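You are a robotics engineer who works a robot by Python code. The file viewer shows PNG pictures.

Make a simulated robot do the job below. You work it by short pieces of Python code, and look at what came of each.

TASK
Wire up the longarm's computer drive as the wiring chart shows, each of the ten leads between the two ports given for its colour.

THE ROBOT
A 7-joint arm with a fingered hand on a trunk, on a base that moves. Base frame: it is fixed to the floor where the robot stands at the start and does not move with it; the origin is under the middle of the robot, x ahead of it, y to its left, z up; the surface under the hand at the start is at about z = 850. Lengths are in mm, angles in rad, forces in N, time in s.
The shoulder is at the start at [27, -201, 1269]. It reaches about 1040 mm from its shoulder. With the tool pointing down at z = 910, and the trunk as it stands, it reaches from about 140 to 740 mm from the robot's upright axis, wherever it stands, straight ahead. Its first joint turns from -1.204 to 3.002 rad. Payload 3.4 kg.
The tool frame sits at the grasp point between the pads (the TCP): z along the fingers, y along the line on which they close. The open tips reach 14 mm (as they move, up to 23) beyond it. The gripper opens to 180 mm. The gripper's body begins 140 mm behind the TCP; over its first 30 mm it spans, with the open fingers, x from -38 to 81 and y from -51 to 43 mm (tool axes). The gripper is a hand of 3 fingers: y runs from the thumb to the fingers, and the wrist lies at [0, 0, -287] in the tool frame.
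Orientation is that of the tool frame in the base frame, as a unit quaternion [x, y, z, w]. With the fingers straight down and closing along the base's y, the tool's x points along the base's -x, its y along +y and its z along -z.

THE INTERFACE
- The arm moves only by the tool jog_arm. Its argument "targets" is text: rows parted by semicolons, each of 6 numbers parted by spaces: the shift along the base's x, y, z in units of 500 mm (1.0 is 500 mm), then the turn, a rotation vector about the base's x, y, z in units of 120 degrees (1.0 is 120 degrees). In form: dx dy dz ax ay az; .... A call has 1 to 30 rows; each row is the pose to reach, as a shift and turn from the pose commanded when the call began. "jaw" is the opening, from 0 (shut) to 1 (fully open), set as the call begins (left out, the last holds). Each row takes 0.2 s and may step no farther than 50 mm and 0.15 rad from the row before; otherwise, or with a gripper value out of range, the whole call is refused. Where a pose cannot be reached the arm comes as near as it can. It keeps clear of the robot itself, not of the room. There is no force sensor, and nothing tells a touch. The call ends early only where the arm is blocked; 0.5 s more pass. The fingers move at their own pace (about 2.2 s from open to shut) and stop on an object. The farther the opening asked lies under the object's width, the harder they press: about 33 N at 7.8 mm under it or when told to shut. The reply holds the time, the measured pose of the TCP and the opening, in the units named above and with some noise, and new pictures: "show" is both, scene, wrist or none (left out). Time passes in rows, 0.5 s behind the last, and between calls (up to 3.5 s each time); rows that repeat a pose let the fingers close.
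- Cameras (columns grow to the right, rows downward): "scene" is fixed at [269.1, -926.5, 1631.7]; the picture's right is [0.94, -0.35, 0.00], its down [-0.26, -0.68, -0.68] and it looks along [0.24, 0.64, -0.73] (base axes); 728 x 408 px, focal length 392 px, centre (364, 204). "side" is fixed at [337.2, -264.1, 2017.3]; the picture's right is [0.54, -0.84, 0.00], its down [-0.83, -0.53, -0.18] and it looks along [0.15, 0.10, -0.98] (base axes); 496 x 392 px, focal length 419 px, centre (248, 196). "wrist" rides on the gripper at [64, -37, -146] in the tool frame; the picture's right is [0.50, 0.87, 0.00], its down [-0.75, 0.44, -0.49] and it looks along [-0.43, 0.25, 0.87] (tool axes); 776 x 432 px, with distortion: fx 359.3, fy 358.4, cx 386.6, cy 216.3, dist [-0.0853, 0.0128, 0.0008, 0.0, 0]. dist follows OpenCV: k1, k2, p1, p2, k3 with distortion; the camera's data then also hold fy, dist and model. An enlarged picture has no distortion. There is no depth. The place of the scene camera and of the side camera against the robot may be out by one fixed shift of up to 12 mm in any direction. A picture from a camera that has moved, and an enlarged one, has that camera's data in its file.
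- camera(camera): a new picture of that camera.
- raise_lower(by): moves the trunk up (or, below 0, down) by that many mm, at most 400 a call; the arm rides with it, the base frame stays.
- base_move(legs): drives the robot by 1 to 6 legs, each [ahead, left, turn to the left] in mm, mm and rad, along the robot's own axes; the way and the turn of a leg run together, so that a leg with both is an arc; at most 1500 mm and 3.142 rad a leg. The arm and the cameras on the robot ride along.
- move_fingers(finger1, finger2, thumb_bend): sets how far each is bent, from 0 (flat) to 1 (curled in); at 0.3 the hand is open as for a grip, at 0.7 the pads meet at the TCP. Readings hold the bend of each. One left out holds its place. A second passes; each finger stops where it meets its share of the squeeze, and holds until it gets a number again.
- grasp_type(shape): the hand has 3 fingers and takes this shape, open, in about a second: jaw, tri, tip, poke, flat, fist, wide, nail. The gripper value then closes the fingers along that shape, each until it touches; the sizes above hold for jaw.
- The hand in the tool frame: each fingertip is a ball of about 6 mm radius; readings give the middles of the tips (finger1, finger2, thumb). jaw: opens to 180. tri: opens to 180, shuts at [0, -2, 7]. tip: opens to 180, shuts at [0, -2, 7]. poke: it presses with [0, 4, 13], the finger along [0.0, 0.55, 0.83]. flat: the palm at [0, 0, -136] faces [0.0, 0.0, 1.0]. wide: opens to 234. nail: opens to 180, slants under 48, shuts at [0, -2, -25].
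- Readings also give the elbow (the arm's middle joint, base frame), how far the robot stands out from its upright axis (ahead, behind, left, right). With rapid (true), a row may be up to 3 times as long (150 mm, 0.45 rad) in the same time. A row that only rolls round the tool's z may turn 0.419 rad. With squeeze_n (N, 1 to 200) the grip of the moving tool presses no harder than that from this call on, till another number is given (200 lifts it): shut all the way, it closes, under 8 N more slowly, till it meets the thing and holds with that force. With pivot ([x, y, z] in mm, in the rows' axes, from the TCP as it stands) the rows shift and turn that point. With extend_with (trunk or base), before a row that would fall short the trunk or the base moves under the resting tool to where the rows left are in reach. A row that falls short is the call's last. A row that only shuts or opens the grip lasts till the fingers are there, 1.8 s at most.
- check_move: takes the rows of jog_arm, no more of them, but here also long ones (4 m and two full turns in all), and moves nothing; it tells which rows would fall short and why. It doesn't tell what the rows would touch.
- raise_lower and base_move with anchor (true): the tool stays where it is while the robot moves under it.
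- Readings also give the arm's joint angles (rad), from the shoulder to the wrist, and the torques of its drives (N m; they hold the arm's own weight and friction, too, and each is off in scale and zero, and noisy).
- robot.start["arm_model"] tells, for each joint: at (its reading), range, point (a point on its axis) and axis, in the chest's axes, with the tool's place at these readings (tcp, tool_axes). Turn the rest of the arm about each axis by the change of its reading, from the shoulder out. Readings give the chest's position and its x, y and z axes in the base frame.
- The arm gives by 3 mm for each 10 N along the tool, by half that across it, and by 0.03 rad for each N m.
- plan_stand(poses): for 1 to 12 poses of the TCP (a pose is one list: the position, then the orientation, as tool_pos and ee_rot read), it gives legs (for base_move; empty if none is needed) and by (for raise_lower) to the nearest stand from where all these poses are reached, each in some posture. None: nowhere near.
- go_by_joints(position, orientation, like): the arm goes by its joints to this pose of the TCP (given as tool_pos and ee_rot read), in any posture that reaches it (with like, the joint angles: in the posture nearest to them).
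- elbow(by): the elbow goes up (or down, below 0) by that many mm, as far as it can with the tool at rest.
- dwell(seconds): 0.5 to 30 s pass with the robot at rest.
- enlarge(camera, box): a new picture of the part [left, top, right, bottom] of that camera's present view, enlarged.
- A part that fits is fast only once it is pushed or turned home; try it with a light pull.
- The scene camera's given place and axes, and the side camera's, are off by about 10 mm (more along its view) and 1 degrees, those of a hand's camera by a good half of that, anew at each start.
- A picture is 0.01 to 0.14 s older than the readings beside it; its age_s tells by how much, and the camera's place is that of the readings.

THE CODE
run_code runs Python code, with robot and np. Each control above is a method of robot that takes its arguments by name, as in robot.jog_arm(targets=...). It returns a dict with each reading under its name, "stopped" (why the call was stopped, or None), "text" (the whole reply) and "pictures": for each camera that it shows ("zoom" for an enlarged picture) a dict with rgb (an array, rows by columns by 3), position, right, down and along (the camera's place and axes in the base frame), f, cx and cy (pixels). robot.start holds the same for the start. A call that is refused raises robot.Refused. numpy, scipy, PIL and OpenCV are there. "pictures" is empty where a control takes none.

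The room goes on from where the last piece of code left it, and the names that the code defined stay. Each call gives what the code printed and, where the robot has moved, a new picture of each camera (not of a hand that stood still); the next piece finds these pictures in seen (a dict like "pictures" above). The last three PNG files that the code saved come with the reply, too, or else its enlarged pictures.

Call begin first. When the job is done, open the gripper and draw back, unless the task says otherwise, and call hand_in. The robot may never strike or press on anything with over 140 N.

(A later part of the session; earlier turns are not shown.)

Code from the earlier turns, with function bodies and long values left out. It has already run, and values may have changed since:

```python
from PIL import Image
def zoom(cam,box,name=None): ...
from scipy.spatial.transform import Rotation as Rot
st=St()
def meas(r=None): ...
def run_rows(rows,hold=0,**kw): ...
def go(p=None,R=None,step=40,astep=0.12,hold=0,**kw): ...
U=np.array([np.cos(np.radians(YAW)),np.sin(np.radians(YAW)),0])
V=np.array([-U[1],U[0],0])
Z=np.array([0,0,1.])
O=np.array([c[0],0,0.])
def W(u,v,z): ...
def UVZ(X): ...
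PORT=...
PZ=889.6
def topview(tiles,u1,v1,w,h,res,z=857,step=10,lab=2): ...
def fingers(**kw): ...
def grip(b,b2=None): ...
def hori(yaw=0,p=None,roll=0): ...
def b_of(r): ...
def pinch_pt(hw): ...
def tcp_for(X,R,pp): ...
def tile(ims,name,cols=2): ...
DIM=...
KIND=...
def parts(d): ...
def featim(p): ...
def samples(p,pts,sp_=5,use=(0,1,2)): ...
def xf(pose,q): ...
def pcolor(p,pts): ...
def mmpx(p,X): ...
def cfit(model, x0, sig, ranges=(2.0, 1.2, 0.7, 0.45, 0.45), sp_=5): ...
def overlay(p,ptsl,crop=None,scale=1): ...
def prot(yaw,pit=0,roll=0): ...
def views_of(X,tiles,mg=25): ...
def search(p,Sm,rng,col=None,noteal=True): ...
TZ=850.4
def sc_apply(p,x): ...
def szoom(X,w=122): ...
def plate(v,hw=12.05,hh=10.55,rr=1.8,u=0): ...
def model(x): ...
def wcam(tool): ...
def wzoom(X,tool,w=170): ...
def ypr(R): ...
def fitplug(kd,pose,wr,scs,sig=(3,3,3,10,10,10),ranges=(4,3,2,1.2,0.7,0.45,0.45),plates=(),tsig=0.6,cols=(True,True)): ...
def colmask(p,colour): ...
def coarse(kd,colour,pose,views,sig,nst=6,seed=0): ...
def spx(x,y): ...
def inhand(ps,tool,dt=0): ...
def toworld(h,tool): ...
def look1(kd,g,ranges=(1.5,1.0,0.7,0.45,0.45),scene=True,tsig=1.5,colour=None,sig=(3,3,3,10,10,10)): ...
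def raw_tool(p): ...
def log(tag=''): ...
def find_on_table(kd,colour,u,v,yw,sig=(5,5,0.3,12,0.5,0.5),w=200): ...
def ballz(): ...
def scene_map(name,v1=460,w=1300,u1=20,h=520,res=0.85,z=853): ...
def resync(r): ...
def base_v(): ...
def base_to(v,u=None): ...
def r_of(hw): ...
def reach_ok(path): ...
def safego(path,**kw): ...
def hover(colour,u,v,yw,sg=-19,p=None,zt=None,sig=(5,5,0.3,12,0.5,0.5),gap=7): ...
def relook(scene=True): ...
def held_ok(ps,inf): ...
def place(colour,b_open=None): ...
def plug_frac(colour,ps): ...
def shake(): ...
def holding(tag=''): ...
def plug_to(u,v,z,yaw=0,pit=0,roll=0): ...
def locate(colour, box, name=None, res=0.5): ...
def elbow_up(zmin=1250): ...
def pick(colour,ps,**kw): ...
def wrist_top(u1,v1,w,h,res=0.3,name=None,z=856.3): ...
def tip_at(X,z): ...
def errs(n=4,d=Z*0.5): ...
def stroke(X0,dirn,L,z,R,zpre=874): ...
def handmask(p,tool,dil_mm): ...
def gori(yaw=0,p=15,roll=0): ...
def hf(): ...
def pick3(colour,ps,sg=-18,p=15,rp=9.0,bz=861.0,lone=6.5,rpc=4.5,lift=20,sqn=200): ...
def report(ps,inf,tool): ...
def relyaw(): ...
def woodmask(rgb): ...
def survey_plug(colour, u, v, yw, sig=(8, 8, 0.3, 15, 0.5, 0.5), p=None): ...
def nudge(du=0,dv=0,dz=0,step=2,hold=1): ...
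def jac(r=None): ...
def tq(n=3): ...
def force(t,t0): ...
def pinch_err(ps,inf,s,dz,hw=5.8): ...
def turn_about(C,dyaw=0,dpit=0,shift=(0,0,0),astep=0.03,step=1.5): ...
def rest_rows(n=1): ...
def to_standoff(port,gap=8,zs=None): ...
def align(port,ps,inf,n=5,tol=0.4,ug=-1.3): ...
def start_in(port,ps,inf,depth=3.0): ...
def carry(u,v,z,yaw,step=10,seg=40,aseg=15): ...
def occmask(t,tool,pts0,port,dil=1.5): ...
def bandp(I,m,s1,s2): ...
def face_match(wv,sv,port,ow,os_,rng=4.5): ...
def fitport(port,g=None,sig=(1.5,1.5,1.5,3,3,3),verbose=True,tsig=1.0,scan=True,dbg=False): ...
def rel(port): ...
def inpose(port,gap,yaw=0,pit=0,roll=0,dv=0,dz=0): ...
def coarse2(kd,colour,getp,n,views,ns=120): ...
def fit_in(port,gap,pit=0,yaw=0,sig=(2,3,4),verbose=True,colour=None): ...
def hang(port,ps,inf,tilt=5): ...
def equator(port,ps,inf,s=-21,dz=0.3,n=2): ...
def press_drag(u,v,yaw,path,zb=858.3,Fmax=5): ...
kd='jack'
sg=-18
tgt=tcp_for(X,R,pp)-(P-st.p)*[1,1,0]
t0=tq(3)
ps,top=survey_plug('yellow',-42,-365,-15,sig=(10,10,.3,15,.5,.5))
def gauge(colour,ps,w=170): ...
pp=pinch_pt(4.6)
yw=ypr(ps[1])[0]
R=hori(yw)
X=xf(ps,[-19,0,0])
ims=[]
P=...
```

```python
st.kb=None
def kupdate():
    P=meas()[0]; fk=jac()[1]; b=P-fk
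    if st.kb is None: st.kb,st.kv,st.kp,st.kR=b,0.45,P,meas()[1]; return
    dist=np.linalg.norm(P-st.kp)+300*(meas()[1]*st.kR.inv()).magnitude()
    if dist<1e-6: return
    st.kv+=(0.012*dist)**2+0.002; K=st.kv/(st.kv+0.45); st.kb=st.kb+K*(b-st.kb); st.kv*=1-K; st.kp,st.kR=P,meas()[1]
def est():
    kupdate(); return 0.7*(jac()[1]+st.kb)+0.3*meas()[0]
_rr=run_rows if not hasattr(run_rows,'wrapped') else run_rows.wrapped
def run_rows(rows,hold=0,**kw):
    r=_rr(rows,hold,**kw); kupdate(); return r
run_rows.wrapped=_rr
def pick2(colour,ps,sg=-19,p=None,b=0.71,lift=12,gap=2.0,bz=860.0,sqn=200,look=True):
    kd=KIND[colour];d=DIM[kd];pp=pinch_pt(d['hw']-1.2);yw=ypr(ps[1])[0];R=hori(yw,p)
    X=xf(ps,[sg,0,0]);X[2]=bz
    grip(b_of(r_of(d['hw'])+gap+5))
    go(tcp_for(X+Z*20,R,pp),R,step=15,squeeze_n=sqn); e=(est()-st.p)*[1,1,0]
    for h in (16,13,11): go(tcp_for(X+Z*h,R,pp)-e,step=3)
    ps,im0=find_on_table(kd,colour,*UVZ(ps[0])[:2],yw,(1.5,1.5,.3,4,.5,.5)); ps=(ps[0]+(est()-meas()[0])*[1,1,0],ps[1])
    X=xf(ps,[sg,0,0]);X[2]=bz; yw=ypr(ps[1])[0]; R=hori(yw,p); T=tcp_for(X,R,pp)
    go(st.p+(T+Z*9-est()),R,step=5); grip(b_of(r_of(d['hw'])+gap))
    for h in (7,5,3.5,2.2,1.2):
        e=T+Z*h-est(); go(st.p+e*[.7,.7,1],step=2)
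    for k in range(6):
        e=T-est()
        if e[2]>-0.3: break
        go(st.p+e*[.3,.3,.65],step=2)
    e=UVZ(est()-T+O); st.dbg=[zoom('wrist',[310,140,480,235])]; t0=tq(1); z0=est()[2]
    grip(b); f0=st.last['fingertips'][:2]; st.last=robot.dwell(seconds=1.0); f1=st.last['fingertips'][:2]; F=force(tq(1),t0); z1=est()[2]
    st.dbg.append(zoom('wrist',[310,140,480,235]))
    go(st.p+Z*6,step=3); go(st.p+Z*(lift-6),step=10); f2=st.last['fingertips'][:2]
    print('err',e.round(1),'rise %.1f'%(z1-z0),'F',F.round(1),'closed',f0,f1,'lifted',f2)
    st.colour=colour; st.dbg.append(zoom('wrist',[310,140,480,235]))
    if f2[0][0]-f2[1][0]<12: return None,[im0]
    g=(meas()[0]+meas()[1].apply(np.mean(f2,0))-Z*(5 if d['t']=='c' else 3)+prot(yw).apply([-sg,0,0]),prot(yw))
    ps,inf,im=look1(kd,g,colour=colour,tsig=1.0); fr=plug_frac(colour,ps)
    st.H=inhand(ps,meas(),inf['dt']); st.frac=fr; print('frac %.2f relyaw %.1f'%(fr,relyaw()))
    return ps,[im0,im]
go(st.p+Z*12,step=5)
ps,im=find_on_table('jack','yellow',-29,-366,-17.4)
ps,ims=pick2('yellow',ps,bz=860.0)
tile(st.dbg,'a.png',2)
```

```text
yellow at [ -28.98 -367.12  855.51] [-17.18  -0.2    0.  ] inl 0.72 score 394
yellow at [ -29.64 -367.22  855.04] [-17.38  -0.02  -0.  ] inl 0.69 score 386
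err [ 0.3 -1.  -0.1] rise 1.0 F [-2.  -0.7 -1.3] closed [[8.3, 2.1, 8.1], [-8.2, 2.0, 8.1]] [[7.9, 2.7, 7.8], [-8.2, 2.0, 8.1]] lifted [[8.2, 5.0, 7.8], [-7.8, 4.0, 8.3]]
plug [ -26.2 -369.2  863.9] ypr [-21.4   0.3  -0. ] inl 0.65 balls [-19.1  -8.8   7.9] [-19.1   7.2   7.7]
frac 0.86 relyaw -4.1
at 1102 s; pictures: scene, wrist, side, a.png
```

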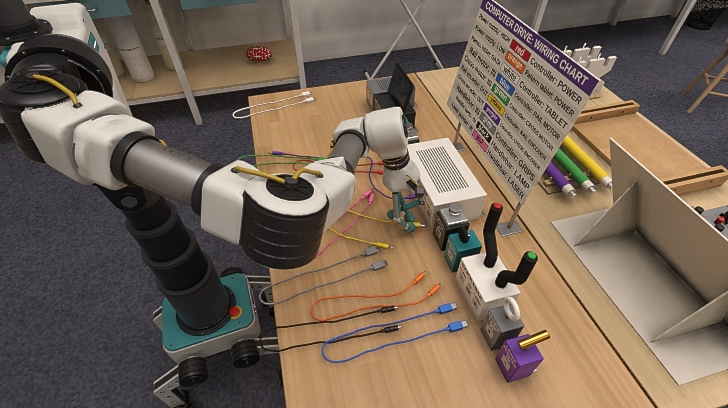

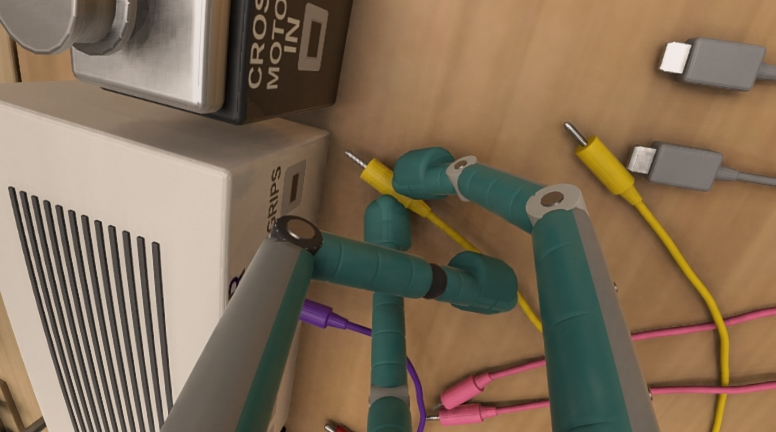

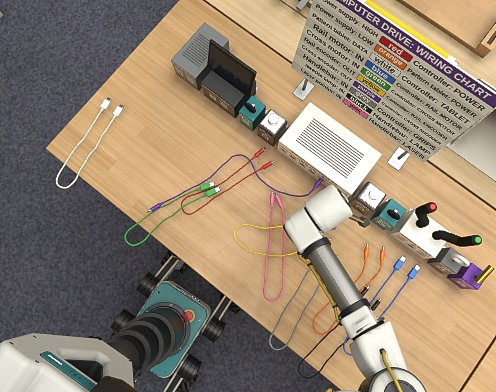

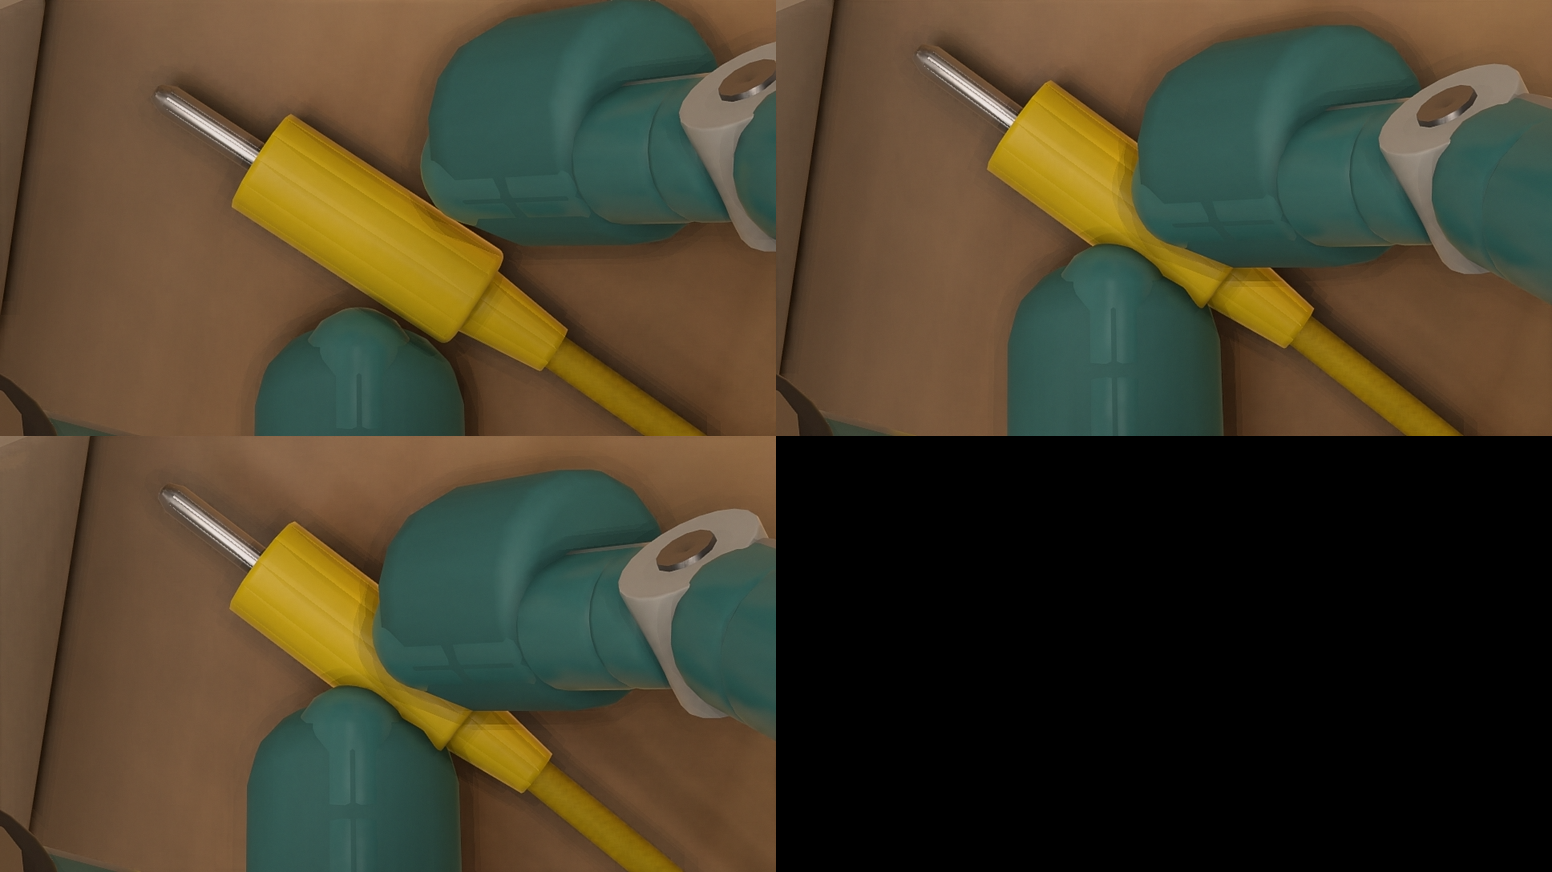

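```python
def trial(u,v,yw,**kw):
    ps,im=find_on_table('jack','yellow',u,v,yw,(6,6,.3,12,.5,.5))
    ps,ims=pick2('yellow',ps,**kw); return ps,st.dbg
def back(u=-80,v=-345,yw=-15):
    g=toworld(st.H,(st.p,st.R)); dlt=W(u,v,0)-g[0]; go(st.p+dlt*[1,1,0],step=8)
    go(st.p-Z*9,step=3); grip(b_of(24)); st.last=robot.dwell(seconds=0.5); go(st.p+Z*22,step=10); return ypr(g[1])[0]
yw=back(); out=[]
for kw in (dict(bz=859.0),dict(bz=859.0,p=28)):
    print(kw); ps,dbg=trial(-80,-350,yw,**kw); out+=dbg[1:]
    if ps is None: break
    yw=back()
tile(out,'a.png',2)
```

```text
{'bz': 859.0}
yellow at [ -82.23 -351.68  855.52] [-23.86  -0.08   0.  ] inl 0.68 score 407
yellow at [ -83.89 -352.52  855.34] [-23.75  -0.2    0.  ] inl 0.68 score 394
err [-0.4  0.1 -0.8] rise -0.6 F [-0.1 -0.8  2.2] closed [[8.3, 6.6, 9.7], [-8.4, 2.0, 8.3]] [[6.3, 2.8, 6.2], [-3.5, -0.2, 6.4]] lifted [[6.3, 2.8, 6.2], [-3.7, 1.8, 6.6]]
at 1121 s; pictures: scene, wrist, side, a.png
```

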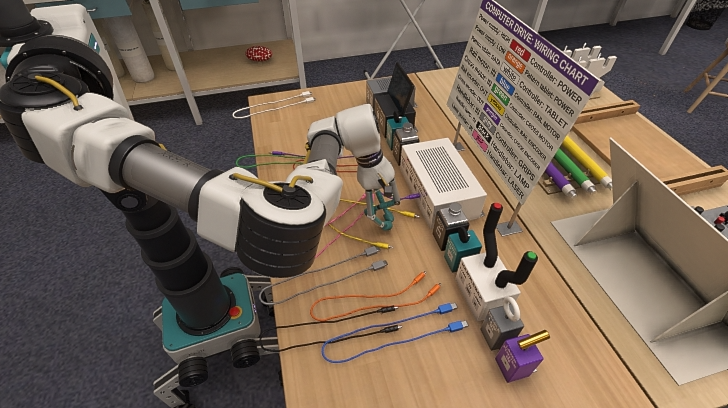

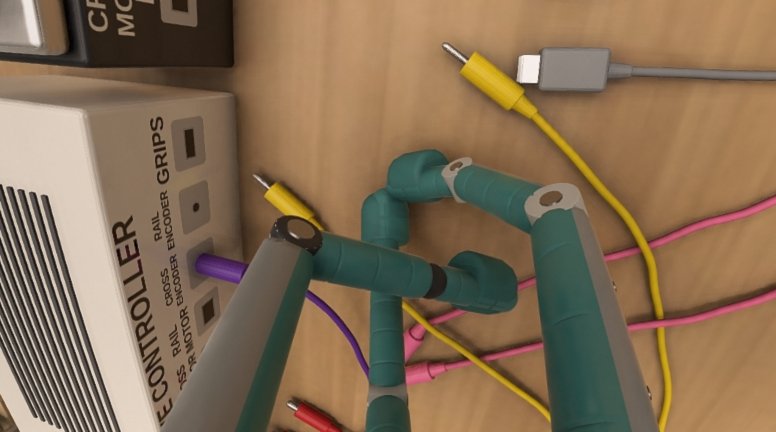

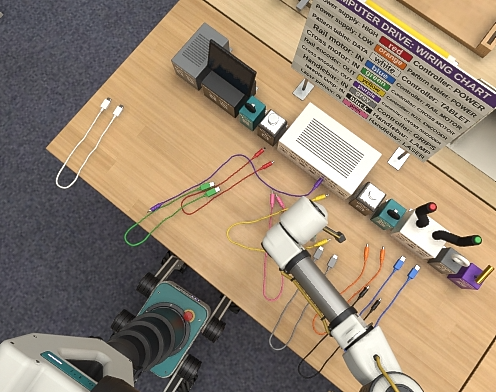

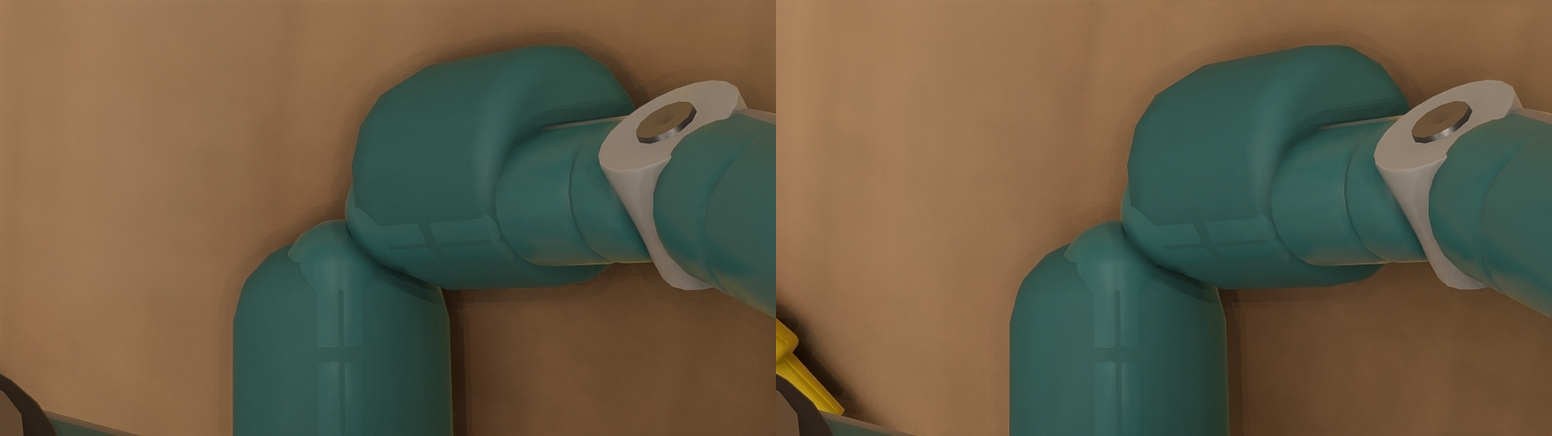

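```python
go(st.p+Z*40,step=15)
ps,top=survey_plug('yellow',-27,-338,-25,sig=(8,8,.3,12,.5,.5))
ps,ims=pick2('yellow',ps,bz=860.2,lift=10)
tile(st.dbg+[top],'a.png',2)
```

```text
yellow at [ -25.43 -328.98  855.61] [-34.07  -0.08  -0.  ] inl 0.56 score 372
  blocked area left/right mm2 [0.0, 0.0]
yellow at [ -25.59 -329.28  855.6 ] [-33.02   0.24  -0.  ] inl 0.71 score 394
err [ 0.1  0.3 -0.2] rise 1.2 F [-1.8 -0.5 -2.3] closed [[8.3, 1.8, 8.2], [-8.3, 2.1, 7.7]] [[8.3, 1.8, 8.2], [-8.3, 2.1, 7.7]] lifted [[7.0, 0.1, 6.1], [-8.2, 3.1, 7.3]]
plug [ -23.4 -327.1  862.6] ypr [-42.3   4.7   0.1] inl 0.37 balls [-12.1 -10.5   9.9] [-17.2   4.    8.3]
frac 0.58 relyaw -9.3
at 1145 s; pictures: scene, wrist, side, a.png
```

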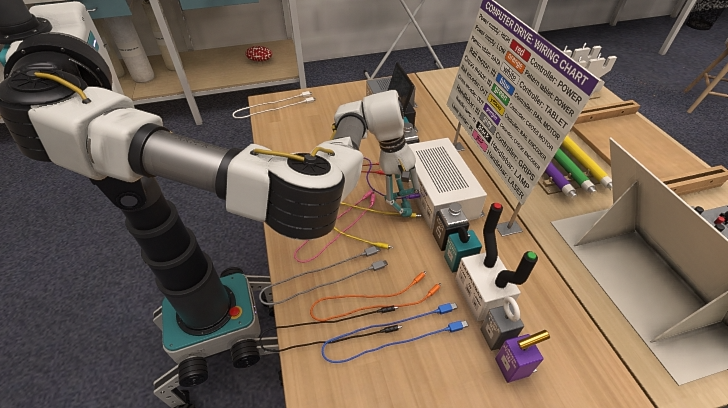

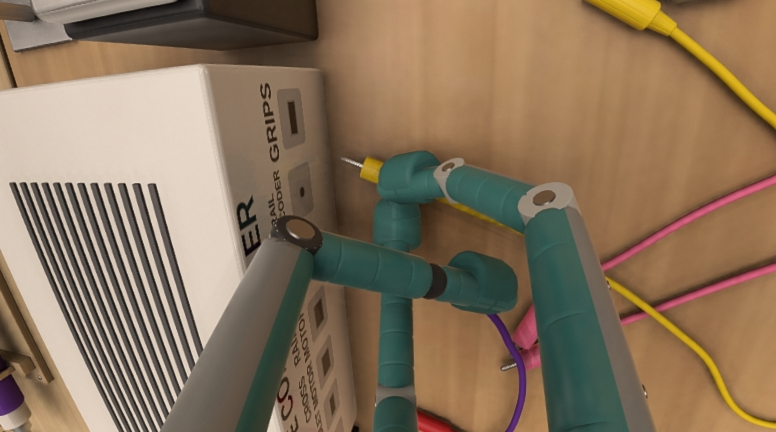

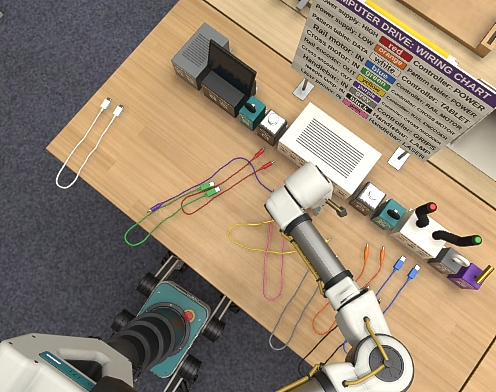

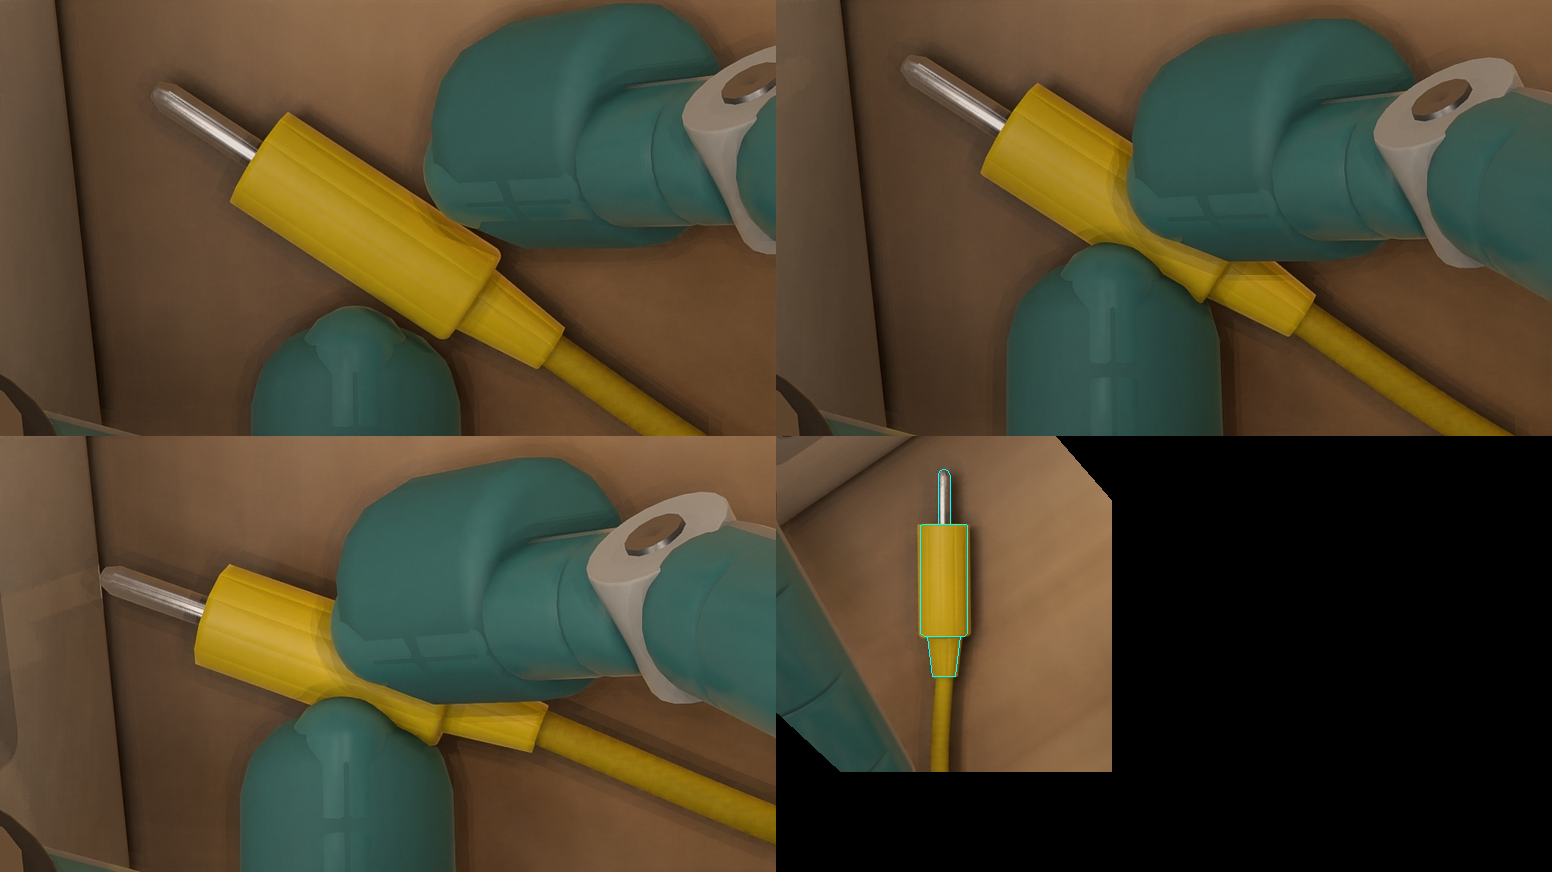

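```python
go(st.p-V*14-U*10-Z*2,step=3); print(st.last['fingertips'][:2])
go(st.p-U*35-V*8,step=6); print(st.last['fingertips'][:2])
go(st.p-Z*6,step=3); grip(b_of(22)); st.last=robot.dwell(seconds=0.5); go(st.p+Z*45,step=10)
ps,top=survey_plug('yellow',-68,-350,-22,sig=(10,10,.3,15,.5,.5))
tile([top,szoom(W(-30,-310,880))],'a.png',2)
```

```text
[[5.5, 2.3, 5.5], [-4.3, 4.1, 7.7]]
[[3.8, 2.3, 5.8], [-6.0, 2.0, 7.6]]
yellow at [ -67.65 -295.92  856.2 ] [-2.56 -0.07  0.01] inl 0.00 score -67
  blocked area left/right mm2 [0.0, 74.0]
at 1155 s; pictures: scene, wrist, side, a.png
```

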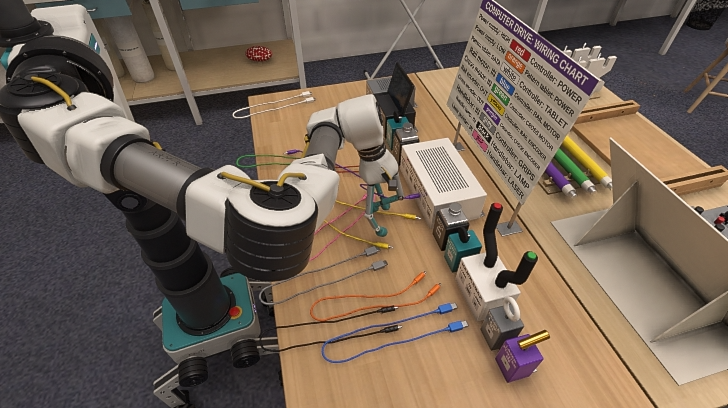

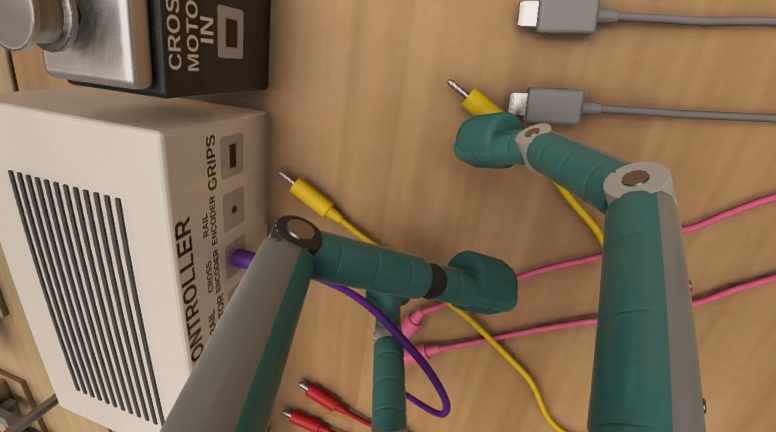

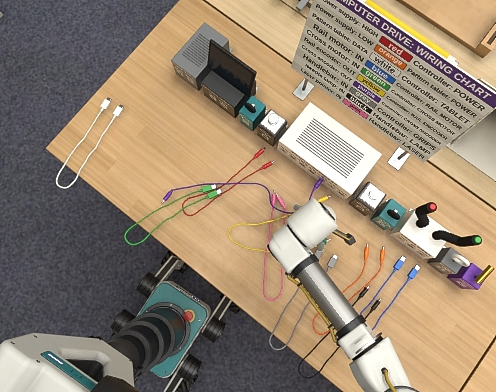

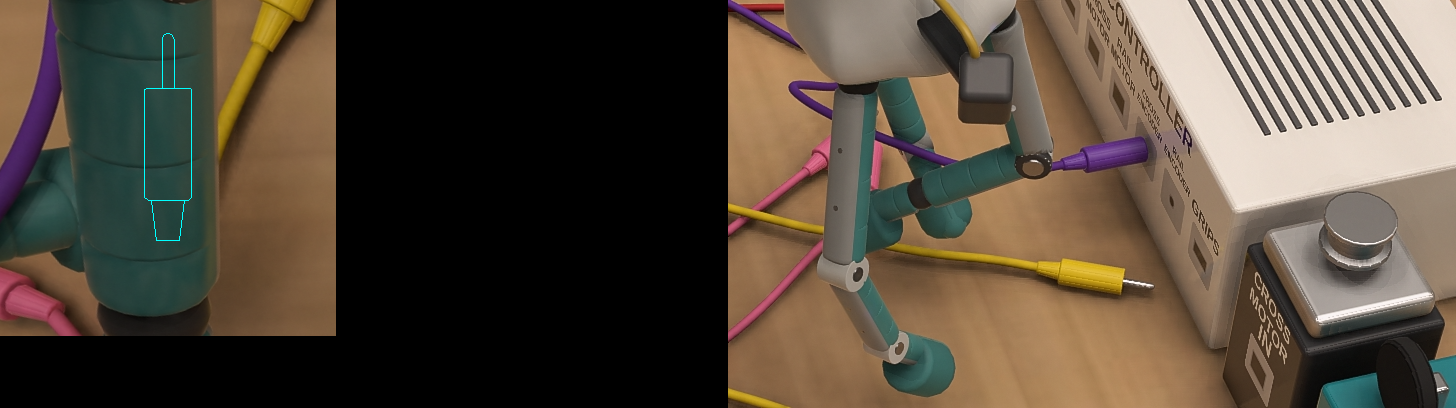

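```python
go(st.p+V*20,step=6)
fingers(finger2=0.33); st.last=robot.dwell(seconds=1.0)
go(st.p+Z*25,step=6); a=szoom(W(-70,-290,890),160)
go(st.p+Z*25,step=8); grip(b_of(42))
tile([a,szoom(W(-70,-290,890),160)],'a.png',2)
```

```text
at 1162 s; pictures: scene, wrist, side, a.png
```

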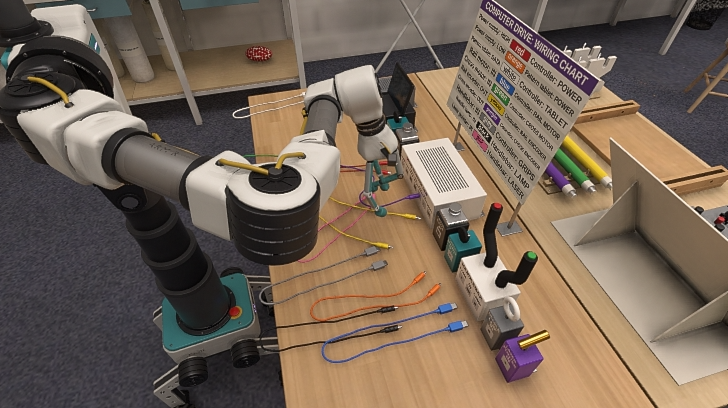

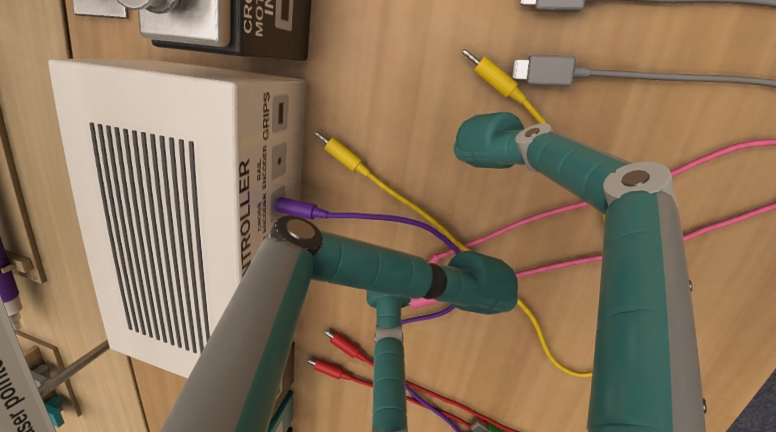

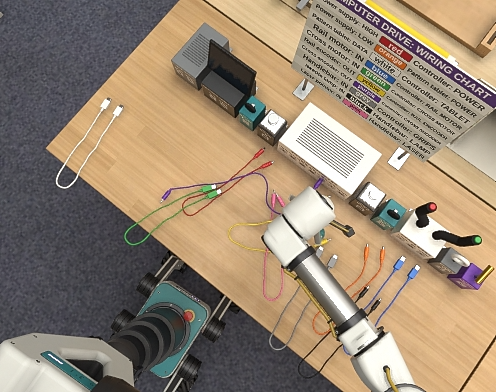

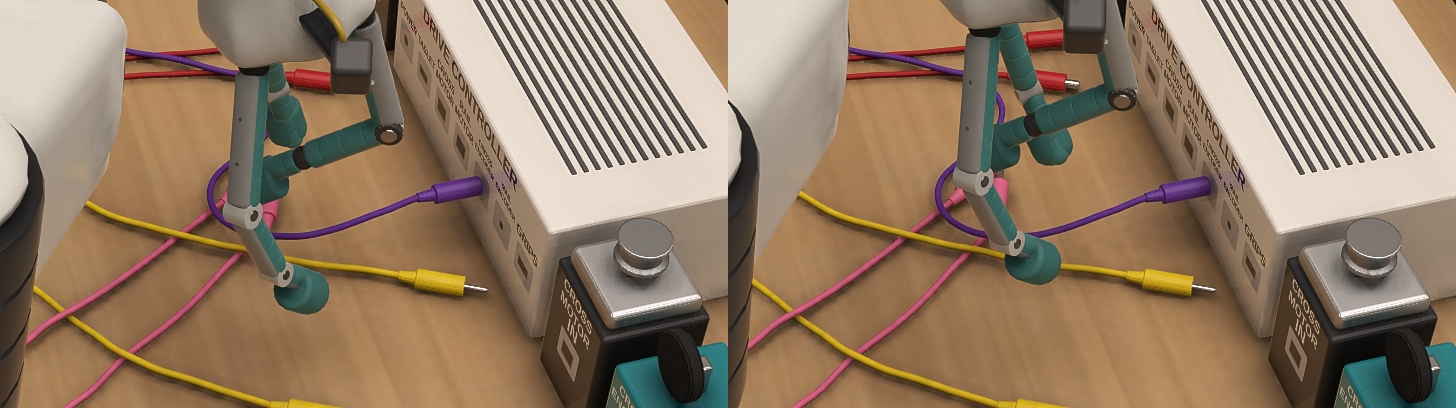

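```python
def shove(u,v,du,dv,hyaw,zb=861.5,step=2.5):
    R=hori(hyaw); pp=np.array([0,3,7.0]); grip(0.70)
    tp=lambda a,b,z: tcp_for(W(a,b,z),R,pp)
    zt=max(st.p[2],935); t=tp(u,v,900)
    safego([(st.p*[1,1,0]+Z*zt,st.R),(t*[1,1,0]+Z*zt,R),(t,R)])
    for z in (885,876,870,865,zb+1,zb):
        go(st.p+(tp(u,v,z)-est()),step=4)
    im=wzoom(W(u,v,856),meas(),220)
    go(st.p+U*du+V*dv,step=step); d=np.hypot(du,dv); go(st.p-(U*du+V*dv)/d*5+Z*3,step=3); go(st.p+Z*35,step=10); return im
ps,im=find_on_table('jack','yellow',-25,-338,-35,(8,8,.3,12,.5,.5),w=300)
c=UVZ(xf(ps,[-16,17,0])); dd=UVZ(ps[1].apply([0,-1,0])+O); print(c,dd)
im2=shove(c[0],c[1],dd[0]*48,dd[1]*48,50)
grip(b_of(42)); go(st.p+Z*35,hori(0),step=20)
tool=meas(); t=wzoom(W(-70,-350,853),tool,600)
Image.fromarray(topview([t],0,-240,220,180,0.35,855,step=20,lab=2)).save('b.png'); tile([im2],'a.png',1)
```

```text
yellow at [ -24.02 -337.14  855.77] [-28.06  -0.17  -0.01] inl 0.74 score 432
[ -30.14 -314.61  855.81] [-0.47 -0.88  0.  ]
at 1181 s; pictures: scene, wrist, side, b.png, a.png
```

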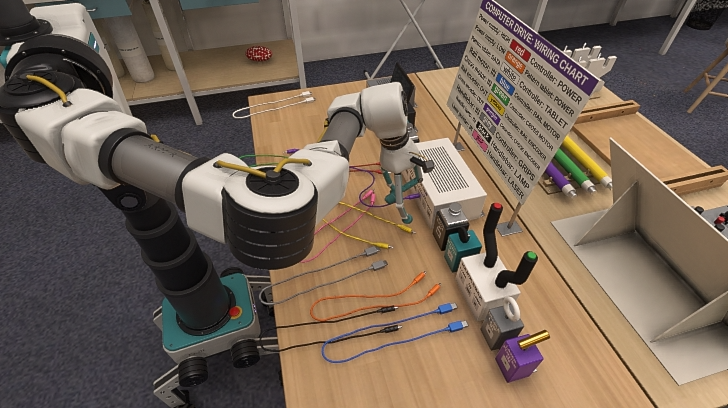

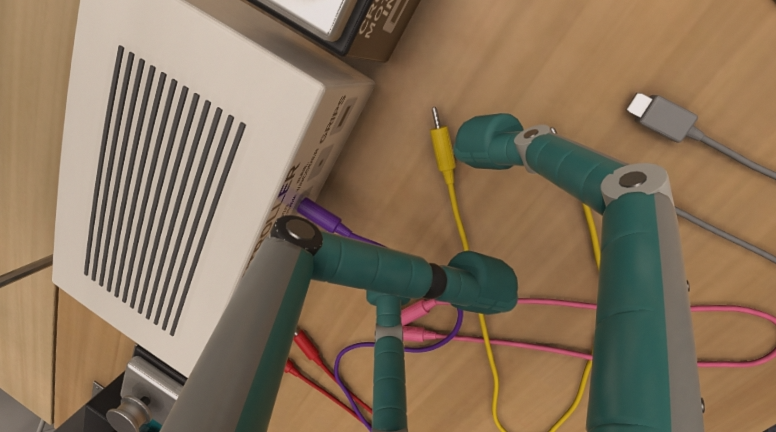

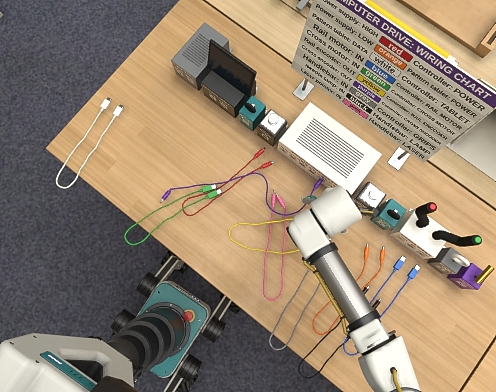

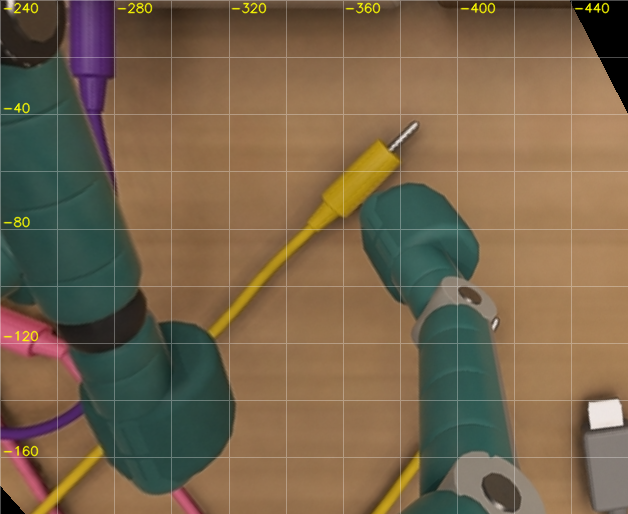

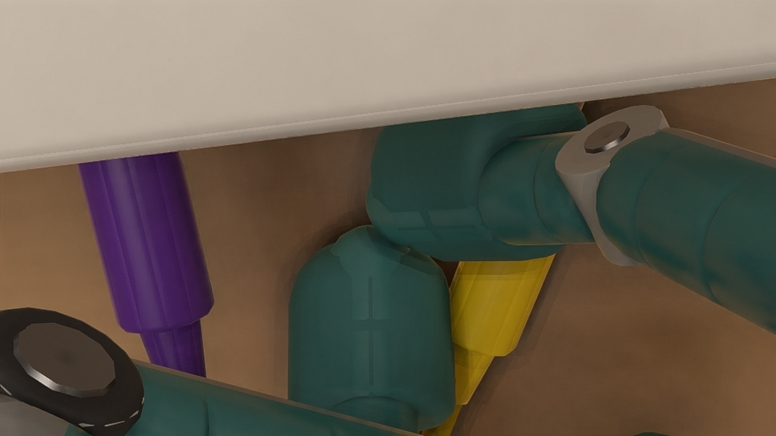

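```python
ps,top=survey_plug('yellow',-53,-376,-45,p=30)
ps,ims=pick2('yellow',ps,bz=859.8,p=30,lift=10); print(st.last['elbow'],st.last['joint angles'])
tile(st.dbg+[ims[-1]],'a.png',2)
```

```text
yellow at [ -50.69 -376.83  855.48] [-45.47  -0.42  -0.  ] inl 0.61 score 389
  blocked area left/right mm2 [0.0, 0.0]
yellow at [ -50.09 -376.2   855.08] [-45.27  -0.65   0.  ] inl 0.72 score 391
err [ 0.3  0.2 -0.4] rise 1.8 F [-1.1 -0.1 -2.7] closed [[8.4, 1.9, 7.8], [-7.5, 3.9, 7.7]] [[8.4, 1.9, 7.8], [-7.4, 3.2, 8.4]] lifted [[8.5, 6.3, 8.2], [-6.7, 6.5, 7.8]]
plug [ -49.4 -376.   862.8] ypr [-42.6  -1.3   0. ] inl 0.64 balls [-19.8  -8.6   6. ] [-19.3   6.6   6.4]
frac 0.86 relyaw 3.1
[308.5, -540.5, 1233.0] [1.386, 0.738, -1.876, 1.941, 0.829, -1.545, -0.885]
at 1197 s; pictures: scene, wrist, side, a.png
```

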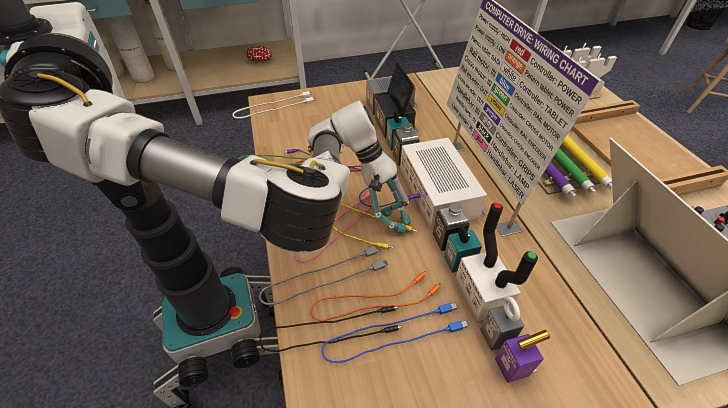

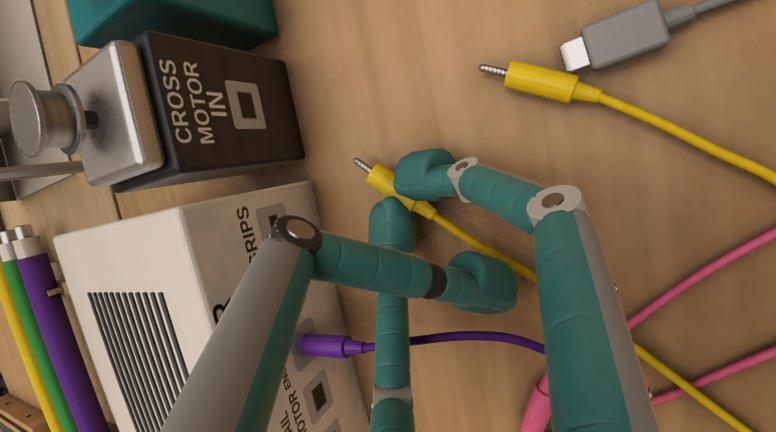

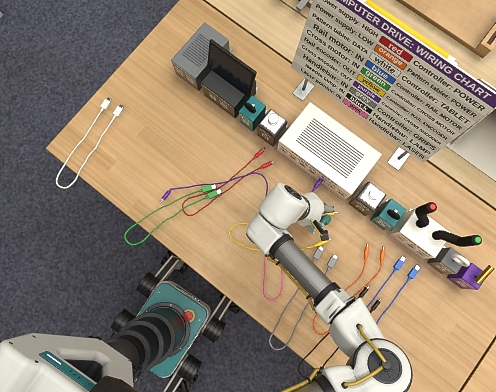

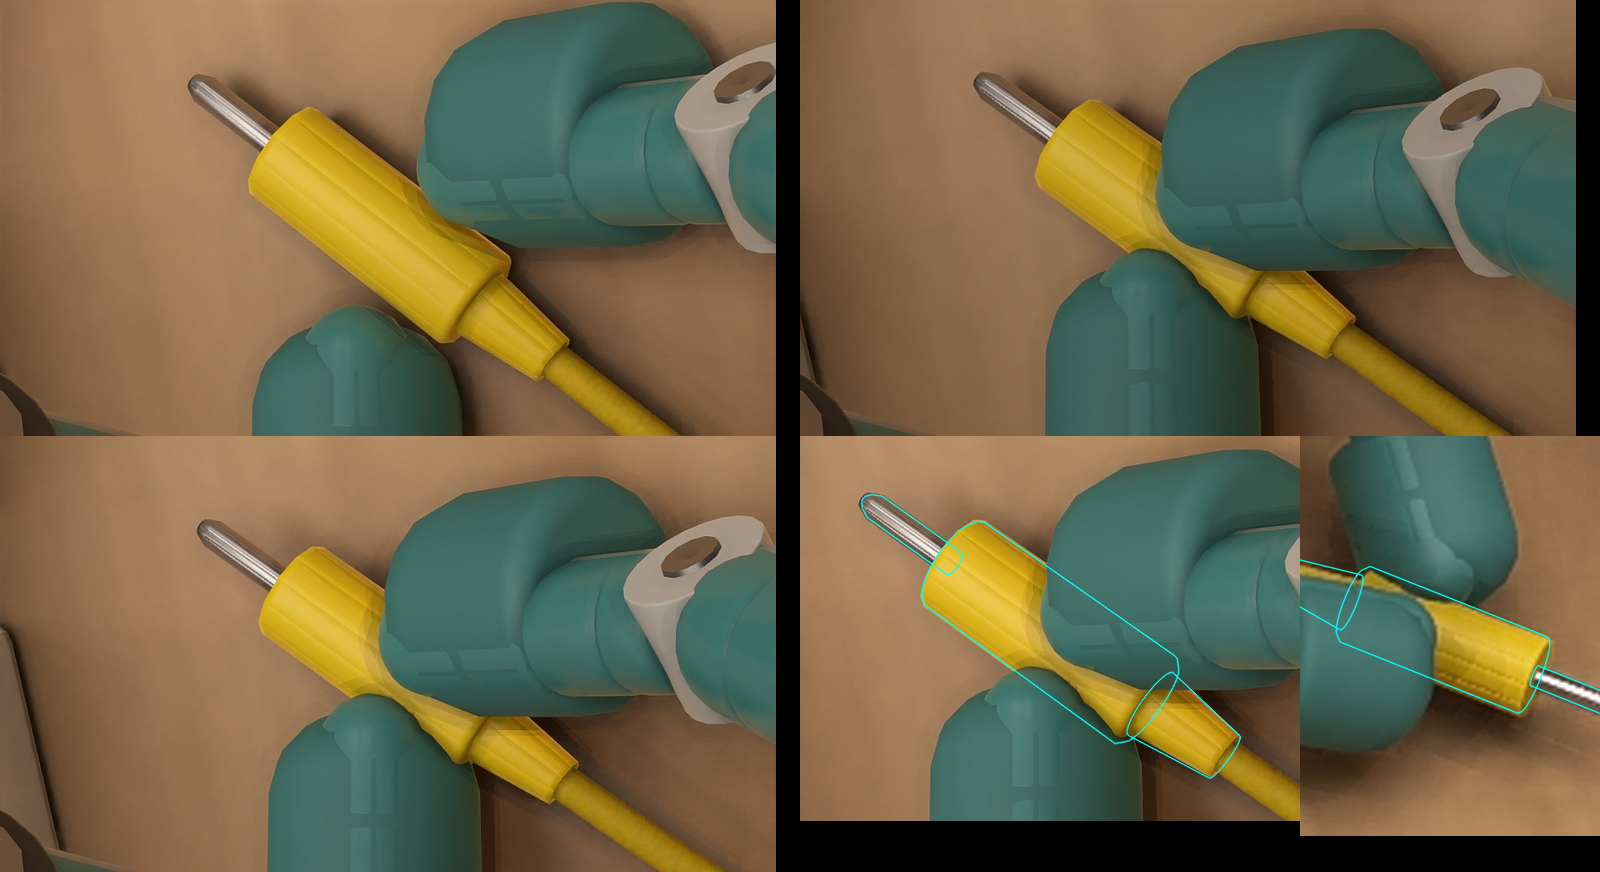

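```python
def align(port,ps,inf,n=8,tol=0.45,ug=-0.9):
    d=DIM[KIND[st.colour]]; ims=[]
    for k in range(n):
        t=inf['tip']; y,p_,r_=ypr(ps[1]); lat=np.hypot(t[1],t[2])
        rot=(abs(y)>2 or abs(p_)>3 or (d['t']=='b' and abs(r_)>1.5)) and t[0]<-3.5 and k<3
        if lat<tol and t[0]>ug-0.9: break
        lim=ug if lat<1.3 else -2.5
        du=float(np.clip((lim-t[0])*0.6+0.1,0.0 if t[0]<-0.4 else -1.0,3.0)); gn=0.9 if lat>1 else 0.7
        if rot:
            Q=Rot.from_rotvec(-Z*np.radians(y))*Rot.from_rotvec(V*np.radians(p_*0.8))*Rot.from_rotvec(-U*np.radians(r_ if d['t']=='b' else 0))
            c=xf(ps,[d['ml'],0,0])-inf['dt']-(meas()[0]-st.p)
            go(c+Q.apply(st.p-c)-V*t[1]-Z*t[2],Q*st.R,step=2,astep=0.03,hold=1)
        else: nudge(du,-t[1]*gn,-t[2]*gn)
        ps,inf,im=fitport(port); ims.append(im)
    return ps,inf,ims
v0=PORT['c_railenc']
carry(-52,-360,885,-25); carry(-30,v0-8,PZ+22,0); carry(-26,v0,PZ+2,0)
ps,im=relook()
ps,inf,im2=to_standoff('c_railenc',gap=9)
ps,inf,im3=align('c_railenc',ps,inf)
tile([im2]+im3[-1:],'a.png',1)
```

```text
plug [ -27.  -330.2  890.8] ypr [-0.1  2.7  0.2] inl 0.70 balls [-19.9  -9.1   7.7] [-19.5   6.1   8.1]
tip [-9.  -5.3  1.9] root [-22.7  -5.4   2.3] ypr [ 0.3 -1.7  0.5] inl 0.68 ncc 0.80 dt [0.2 0.2 0.5] [0.1 0.2] balls [-20.3  -8.8   7. ] [-19.7   6.4   7.3]
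tip [-5.8 -1.6 -1.1] root [-19.5  -1.8  -0.5] ypr [ 0.9 -2.5  0.4] inl 0.66 ncc 0.80 dt [0.5 0.4 1. ] [0.1 0.2] balls [-20.4  -8.5   6.4] [-19.7   6.7   6.8]
tip [-3.5 -0.2 -1.2] root [-17.2  -0.4  -0.6] ypr [ 0.7 -2.3  0.4] inl 0.66 ncc 0.80 dt [ 0.8 -0.1  1.1] [0.1 0.2] balls [-20.3  -8.5   6.3] [-19.7   6.7   6.6]
tip [-2.5  0.1  2. ] root [-16.2   0.1   2.1] ypr [ 0.1 -0.3  0.3] inl 0.58 ncc 0.79 dt [-0.1 -0.5  0.5] [0.1 0.2] balls [-19.8  -8.6   6.7] [-19.3   6.6   7.1]
tip [-2.8 -0.3 -1.3] root [-16.5  -0.3  -1.1] ypr [ 0.  -0.5  0.3] inl 0.60 ncc 0.79 dt [ 0.1 -0.8 -0. ] [0.1 0.2] balls [-20.   -8.6   6.5] [-19.5   6.6   6.8]
tip [-1.5 -0.1  0. ] root [-15.2  -0.1   0. ] ypr [-0.   0.1  0.3] inl 0.58 ncc 0.79 dt [-0.5  0.2  1.3] [0.1 0.2] balls [-19.6  -8.4   6.3] [-19.1   6.7   6.6]
at 1206 s; pictures: scene, wrist, side, a.png
```

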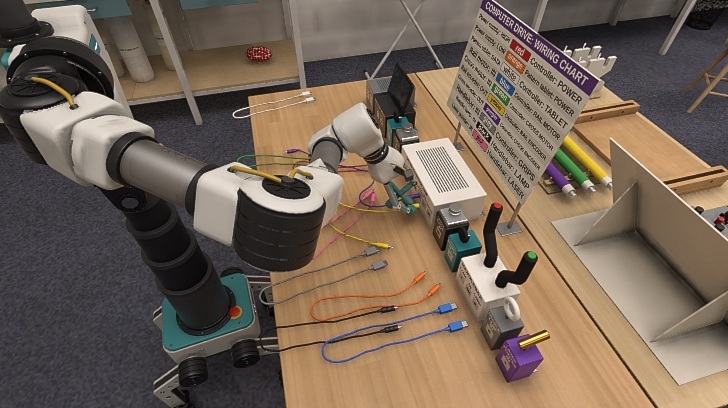

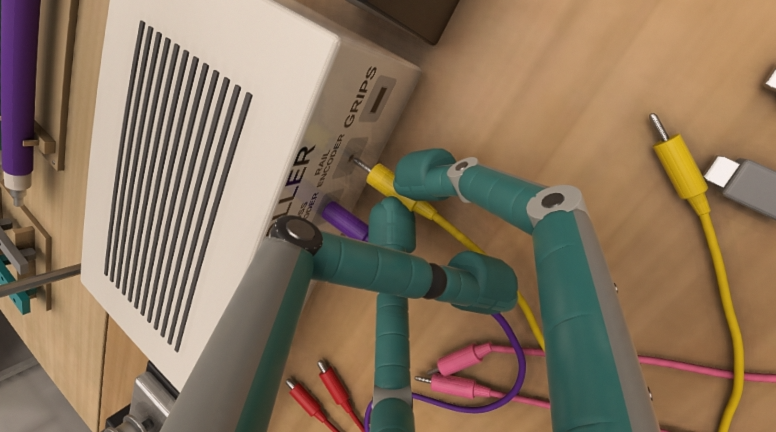

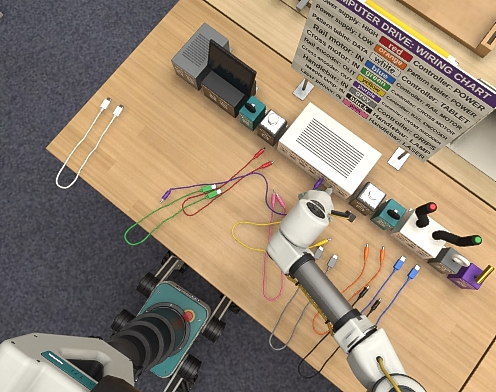

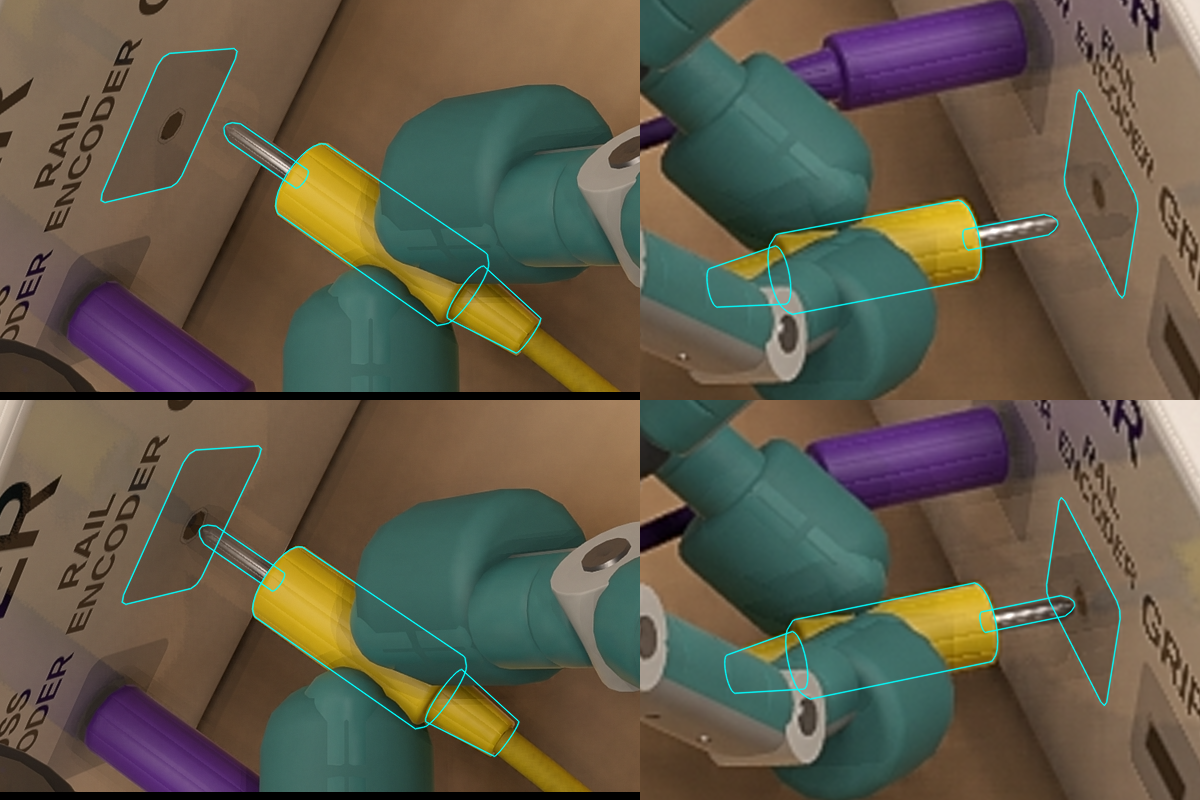

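```python
t0=tq(3); ims=[]
nudge(2.2,0,0,step=1); ps,inf,im=fitport('c_railenc',sig=(1.5,.7,.7,2,2,2)); print('   F',force(tq(2),t0).round(1),st.last['fingertips'][:2])
for k in range(5):
    nudge(1.5,0,-0.3,step=1); F=force(tq(2),t0); f=st.last['fingertips'][:2]
    ps,inf,im=fit_in('c_railenc',13.7-min(3,2+k),ypr(ps[1])[1],0,sig=(1.2,2,3)); ims.append(im); print('   F',F.round(1),f)
    if f[0][0]-f[1][0]<12 or inf['gap']<8.2 or F[0]>3: break
tile(ims[-3:],'a.png',1)
```

```text
tip [1.5 0.3 0.5] root [-12.2   0.2   0.7] ypr [ 0.2 -0.8  0.4] inl 0.75 ncc 0.79 dt [ 0.9 -0.1  0. ] [0.1 0.2] balls [-19.6  -8.4   6.2] [-19.    6.8   6.5]
   F [ 1.1  0.5 -1.4] [[6.6, 5.6, 7.9], [-6.7, 6.5, 7.8]]
gap 11.4 depth 2.3 yaw 0.1 pit 0.2 roll -0.0 off [0.2 0.1] inl 0.81 ncc 0.80 score 272 dt [ 0.3 -0.5  0.5] balls [-18.6  -6.9   8.2] [-18.7   6.4   8. ]
   F [ 2.7  0.5 -1.5] [[6.6, 5.6, 7.9], [-6.7, 6.5, 7.8]]
gap 10.7 depth 3.0 yaw 1.0 pit 1.6 roll -0.0 off [0.1 0.1] inl 0.80 ncc 0.78 score 259 dt [ 0.5 -0.6  0.5] balls [-19.4  -8.4   7.5] [-18.9   6.8   7.7]
   F [ 3.8  0.5 -1.6] [[8.2, 7.3, 8.3], [-7.0, 7.8, 8.0]]
at 1211 s; pictures: scene, wrist, side, a.png
```

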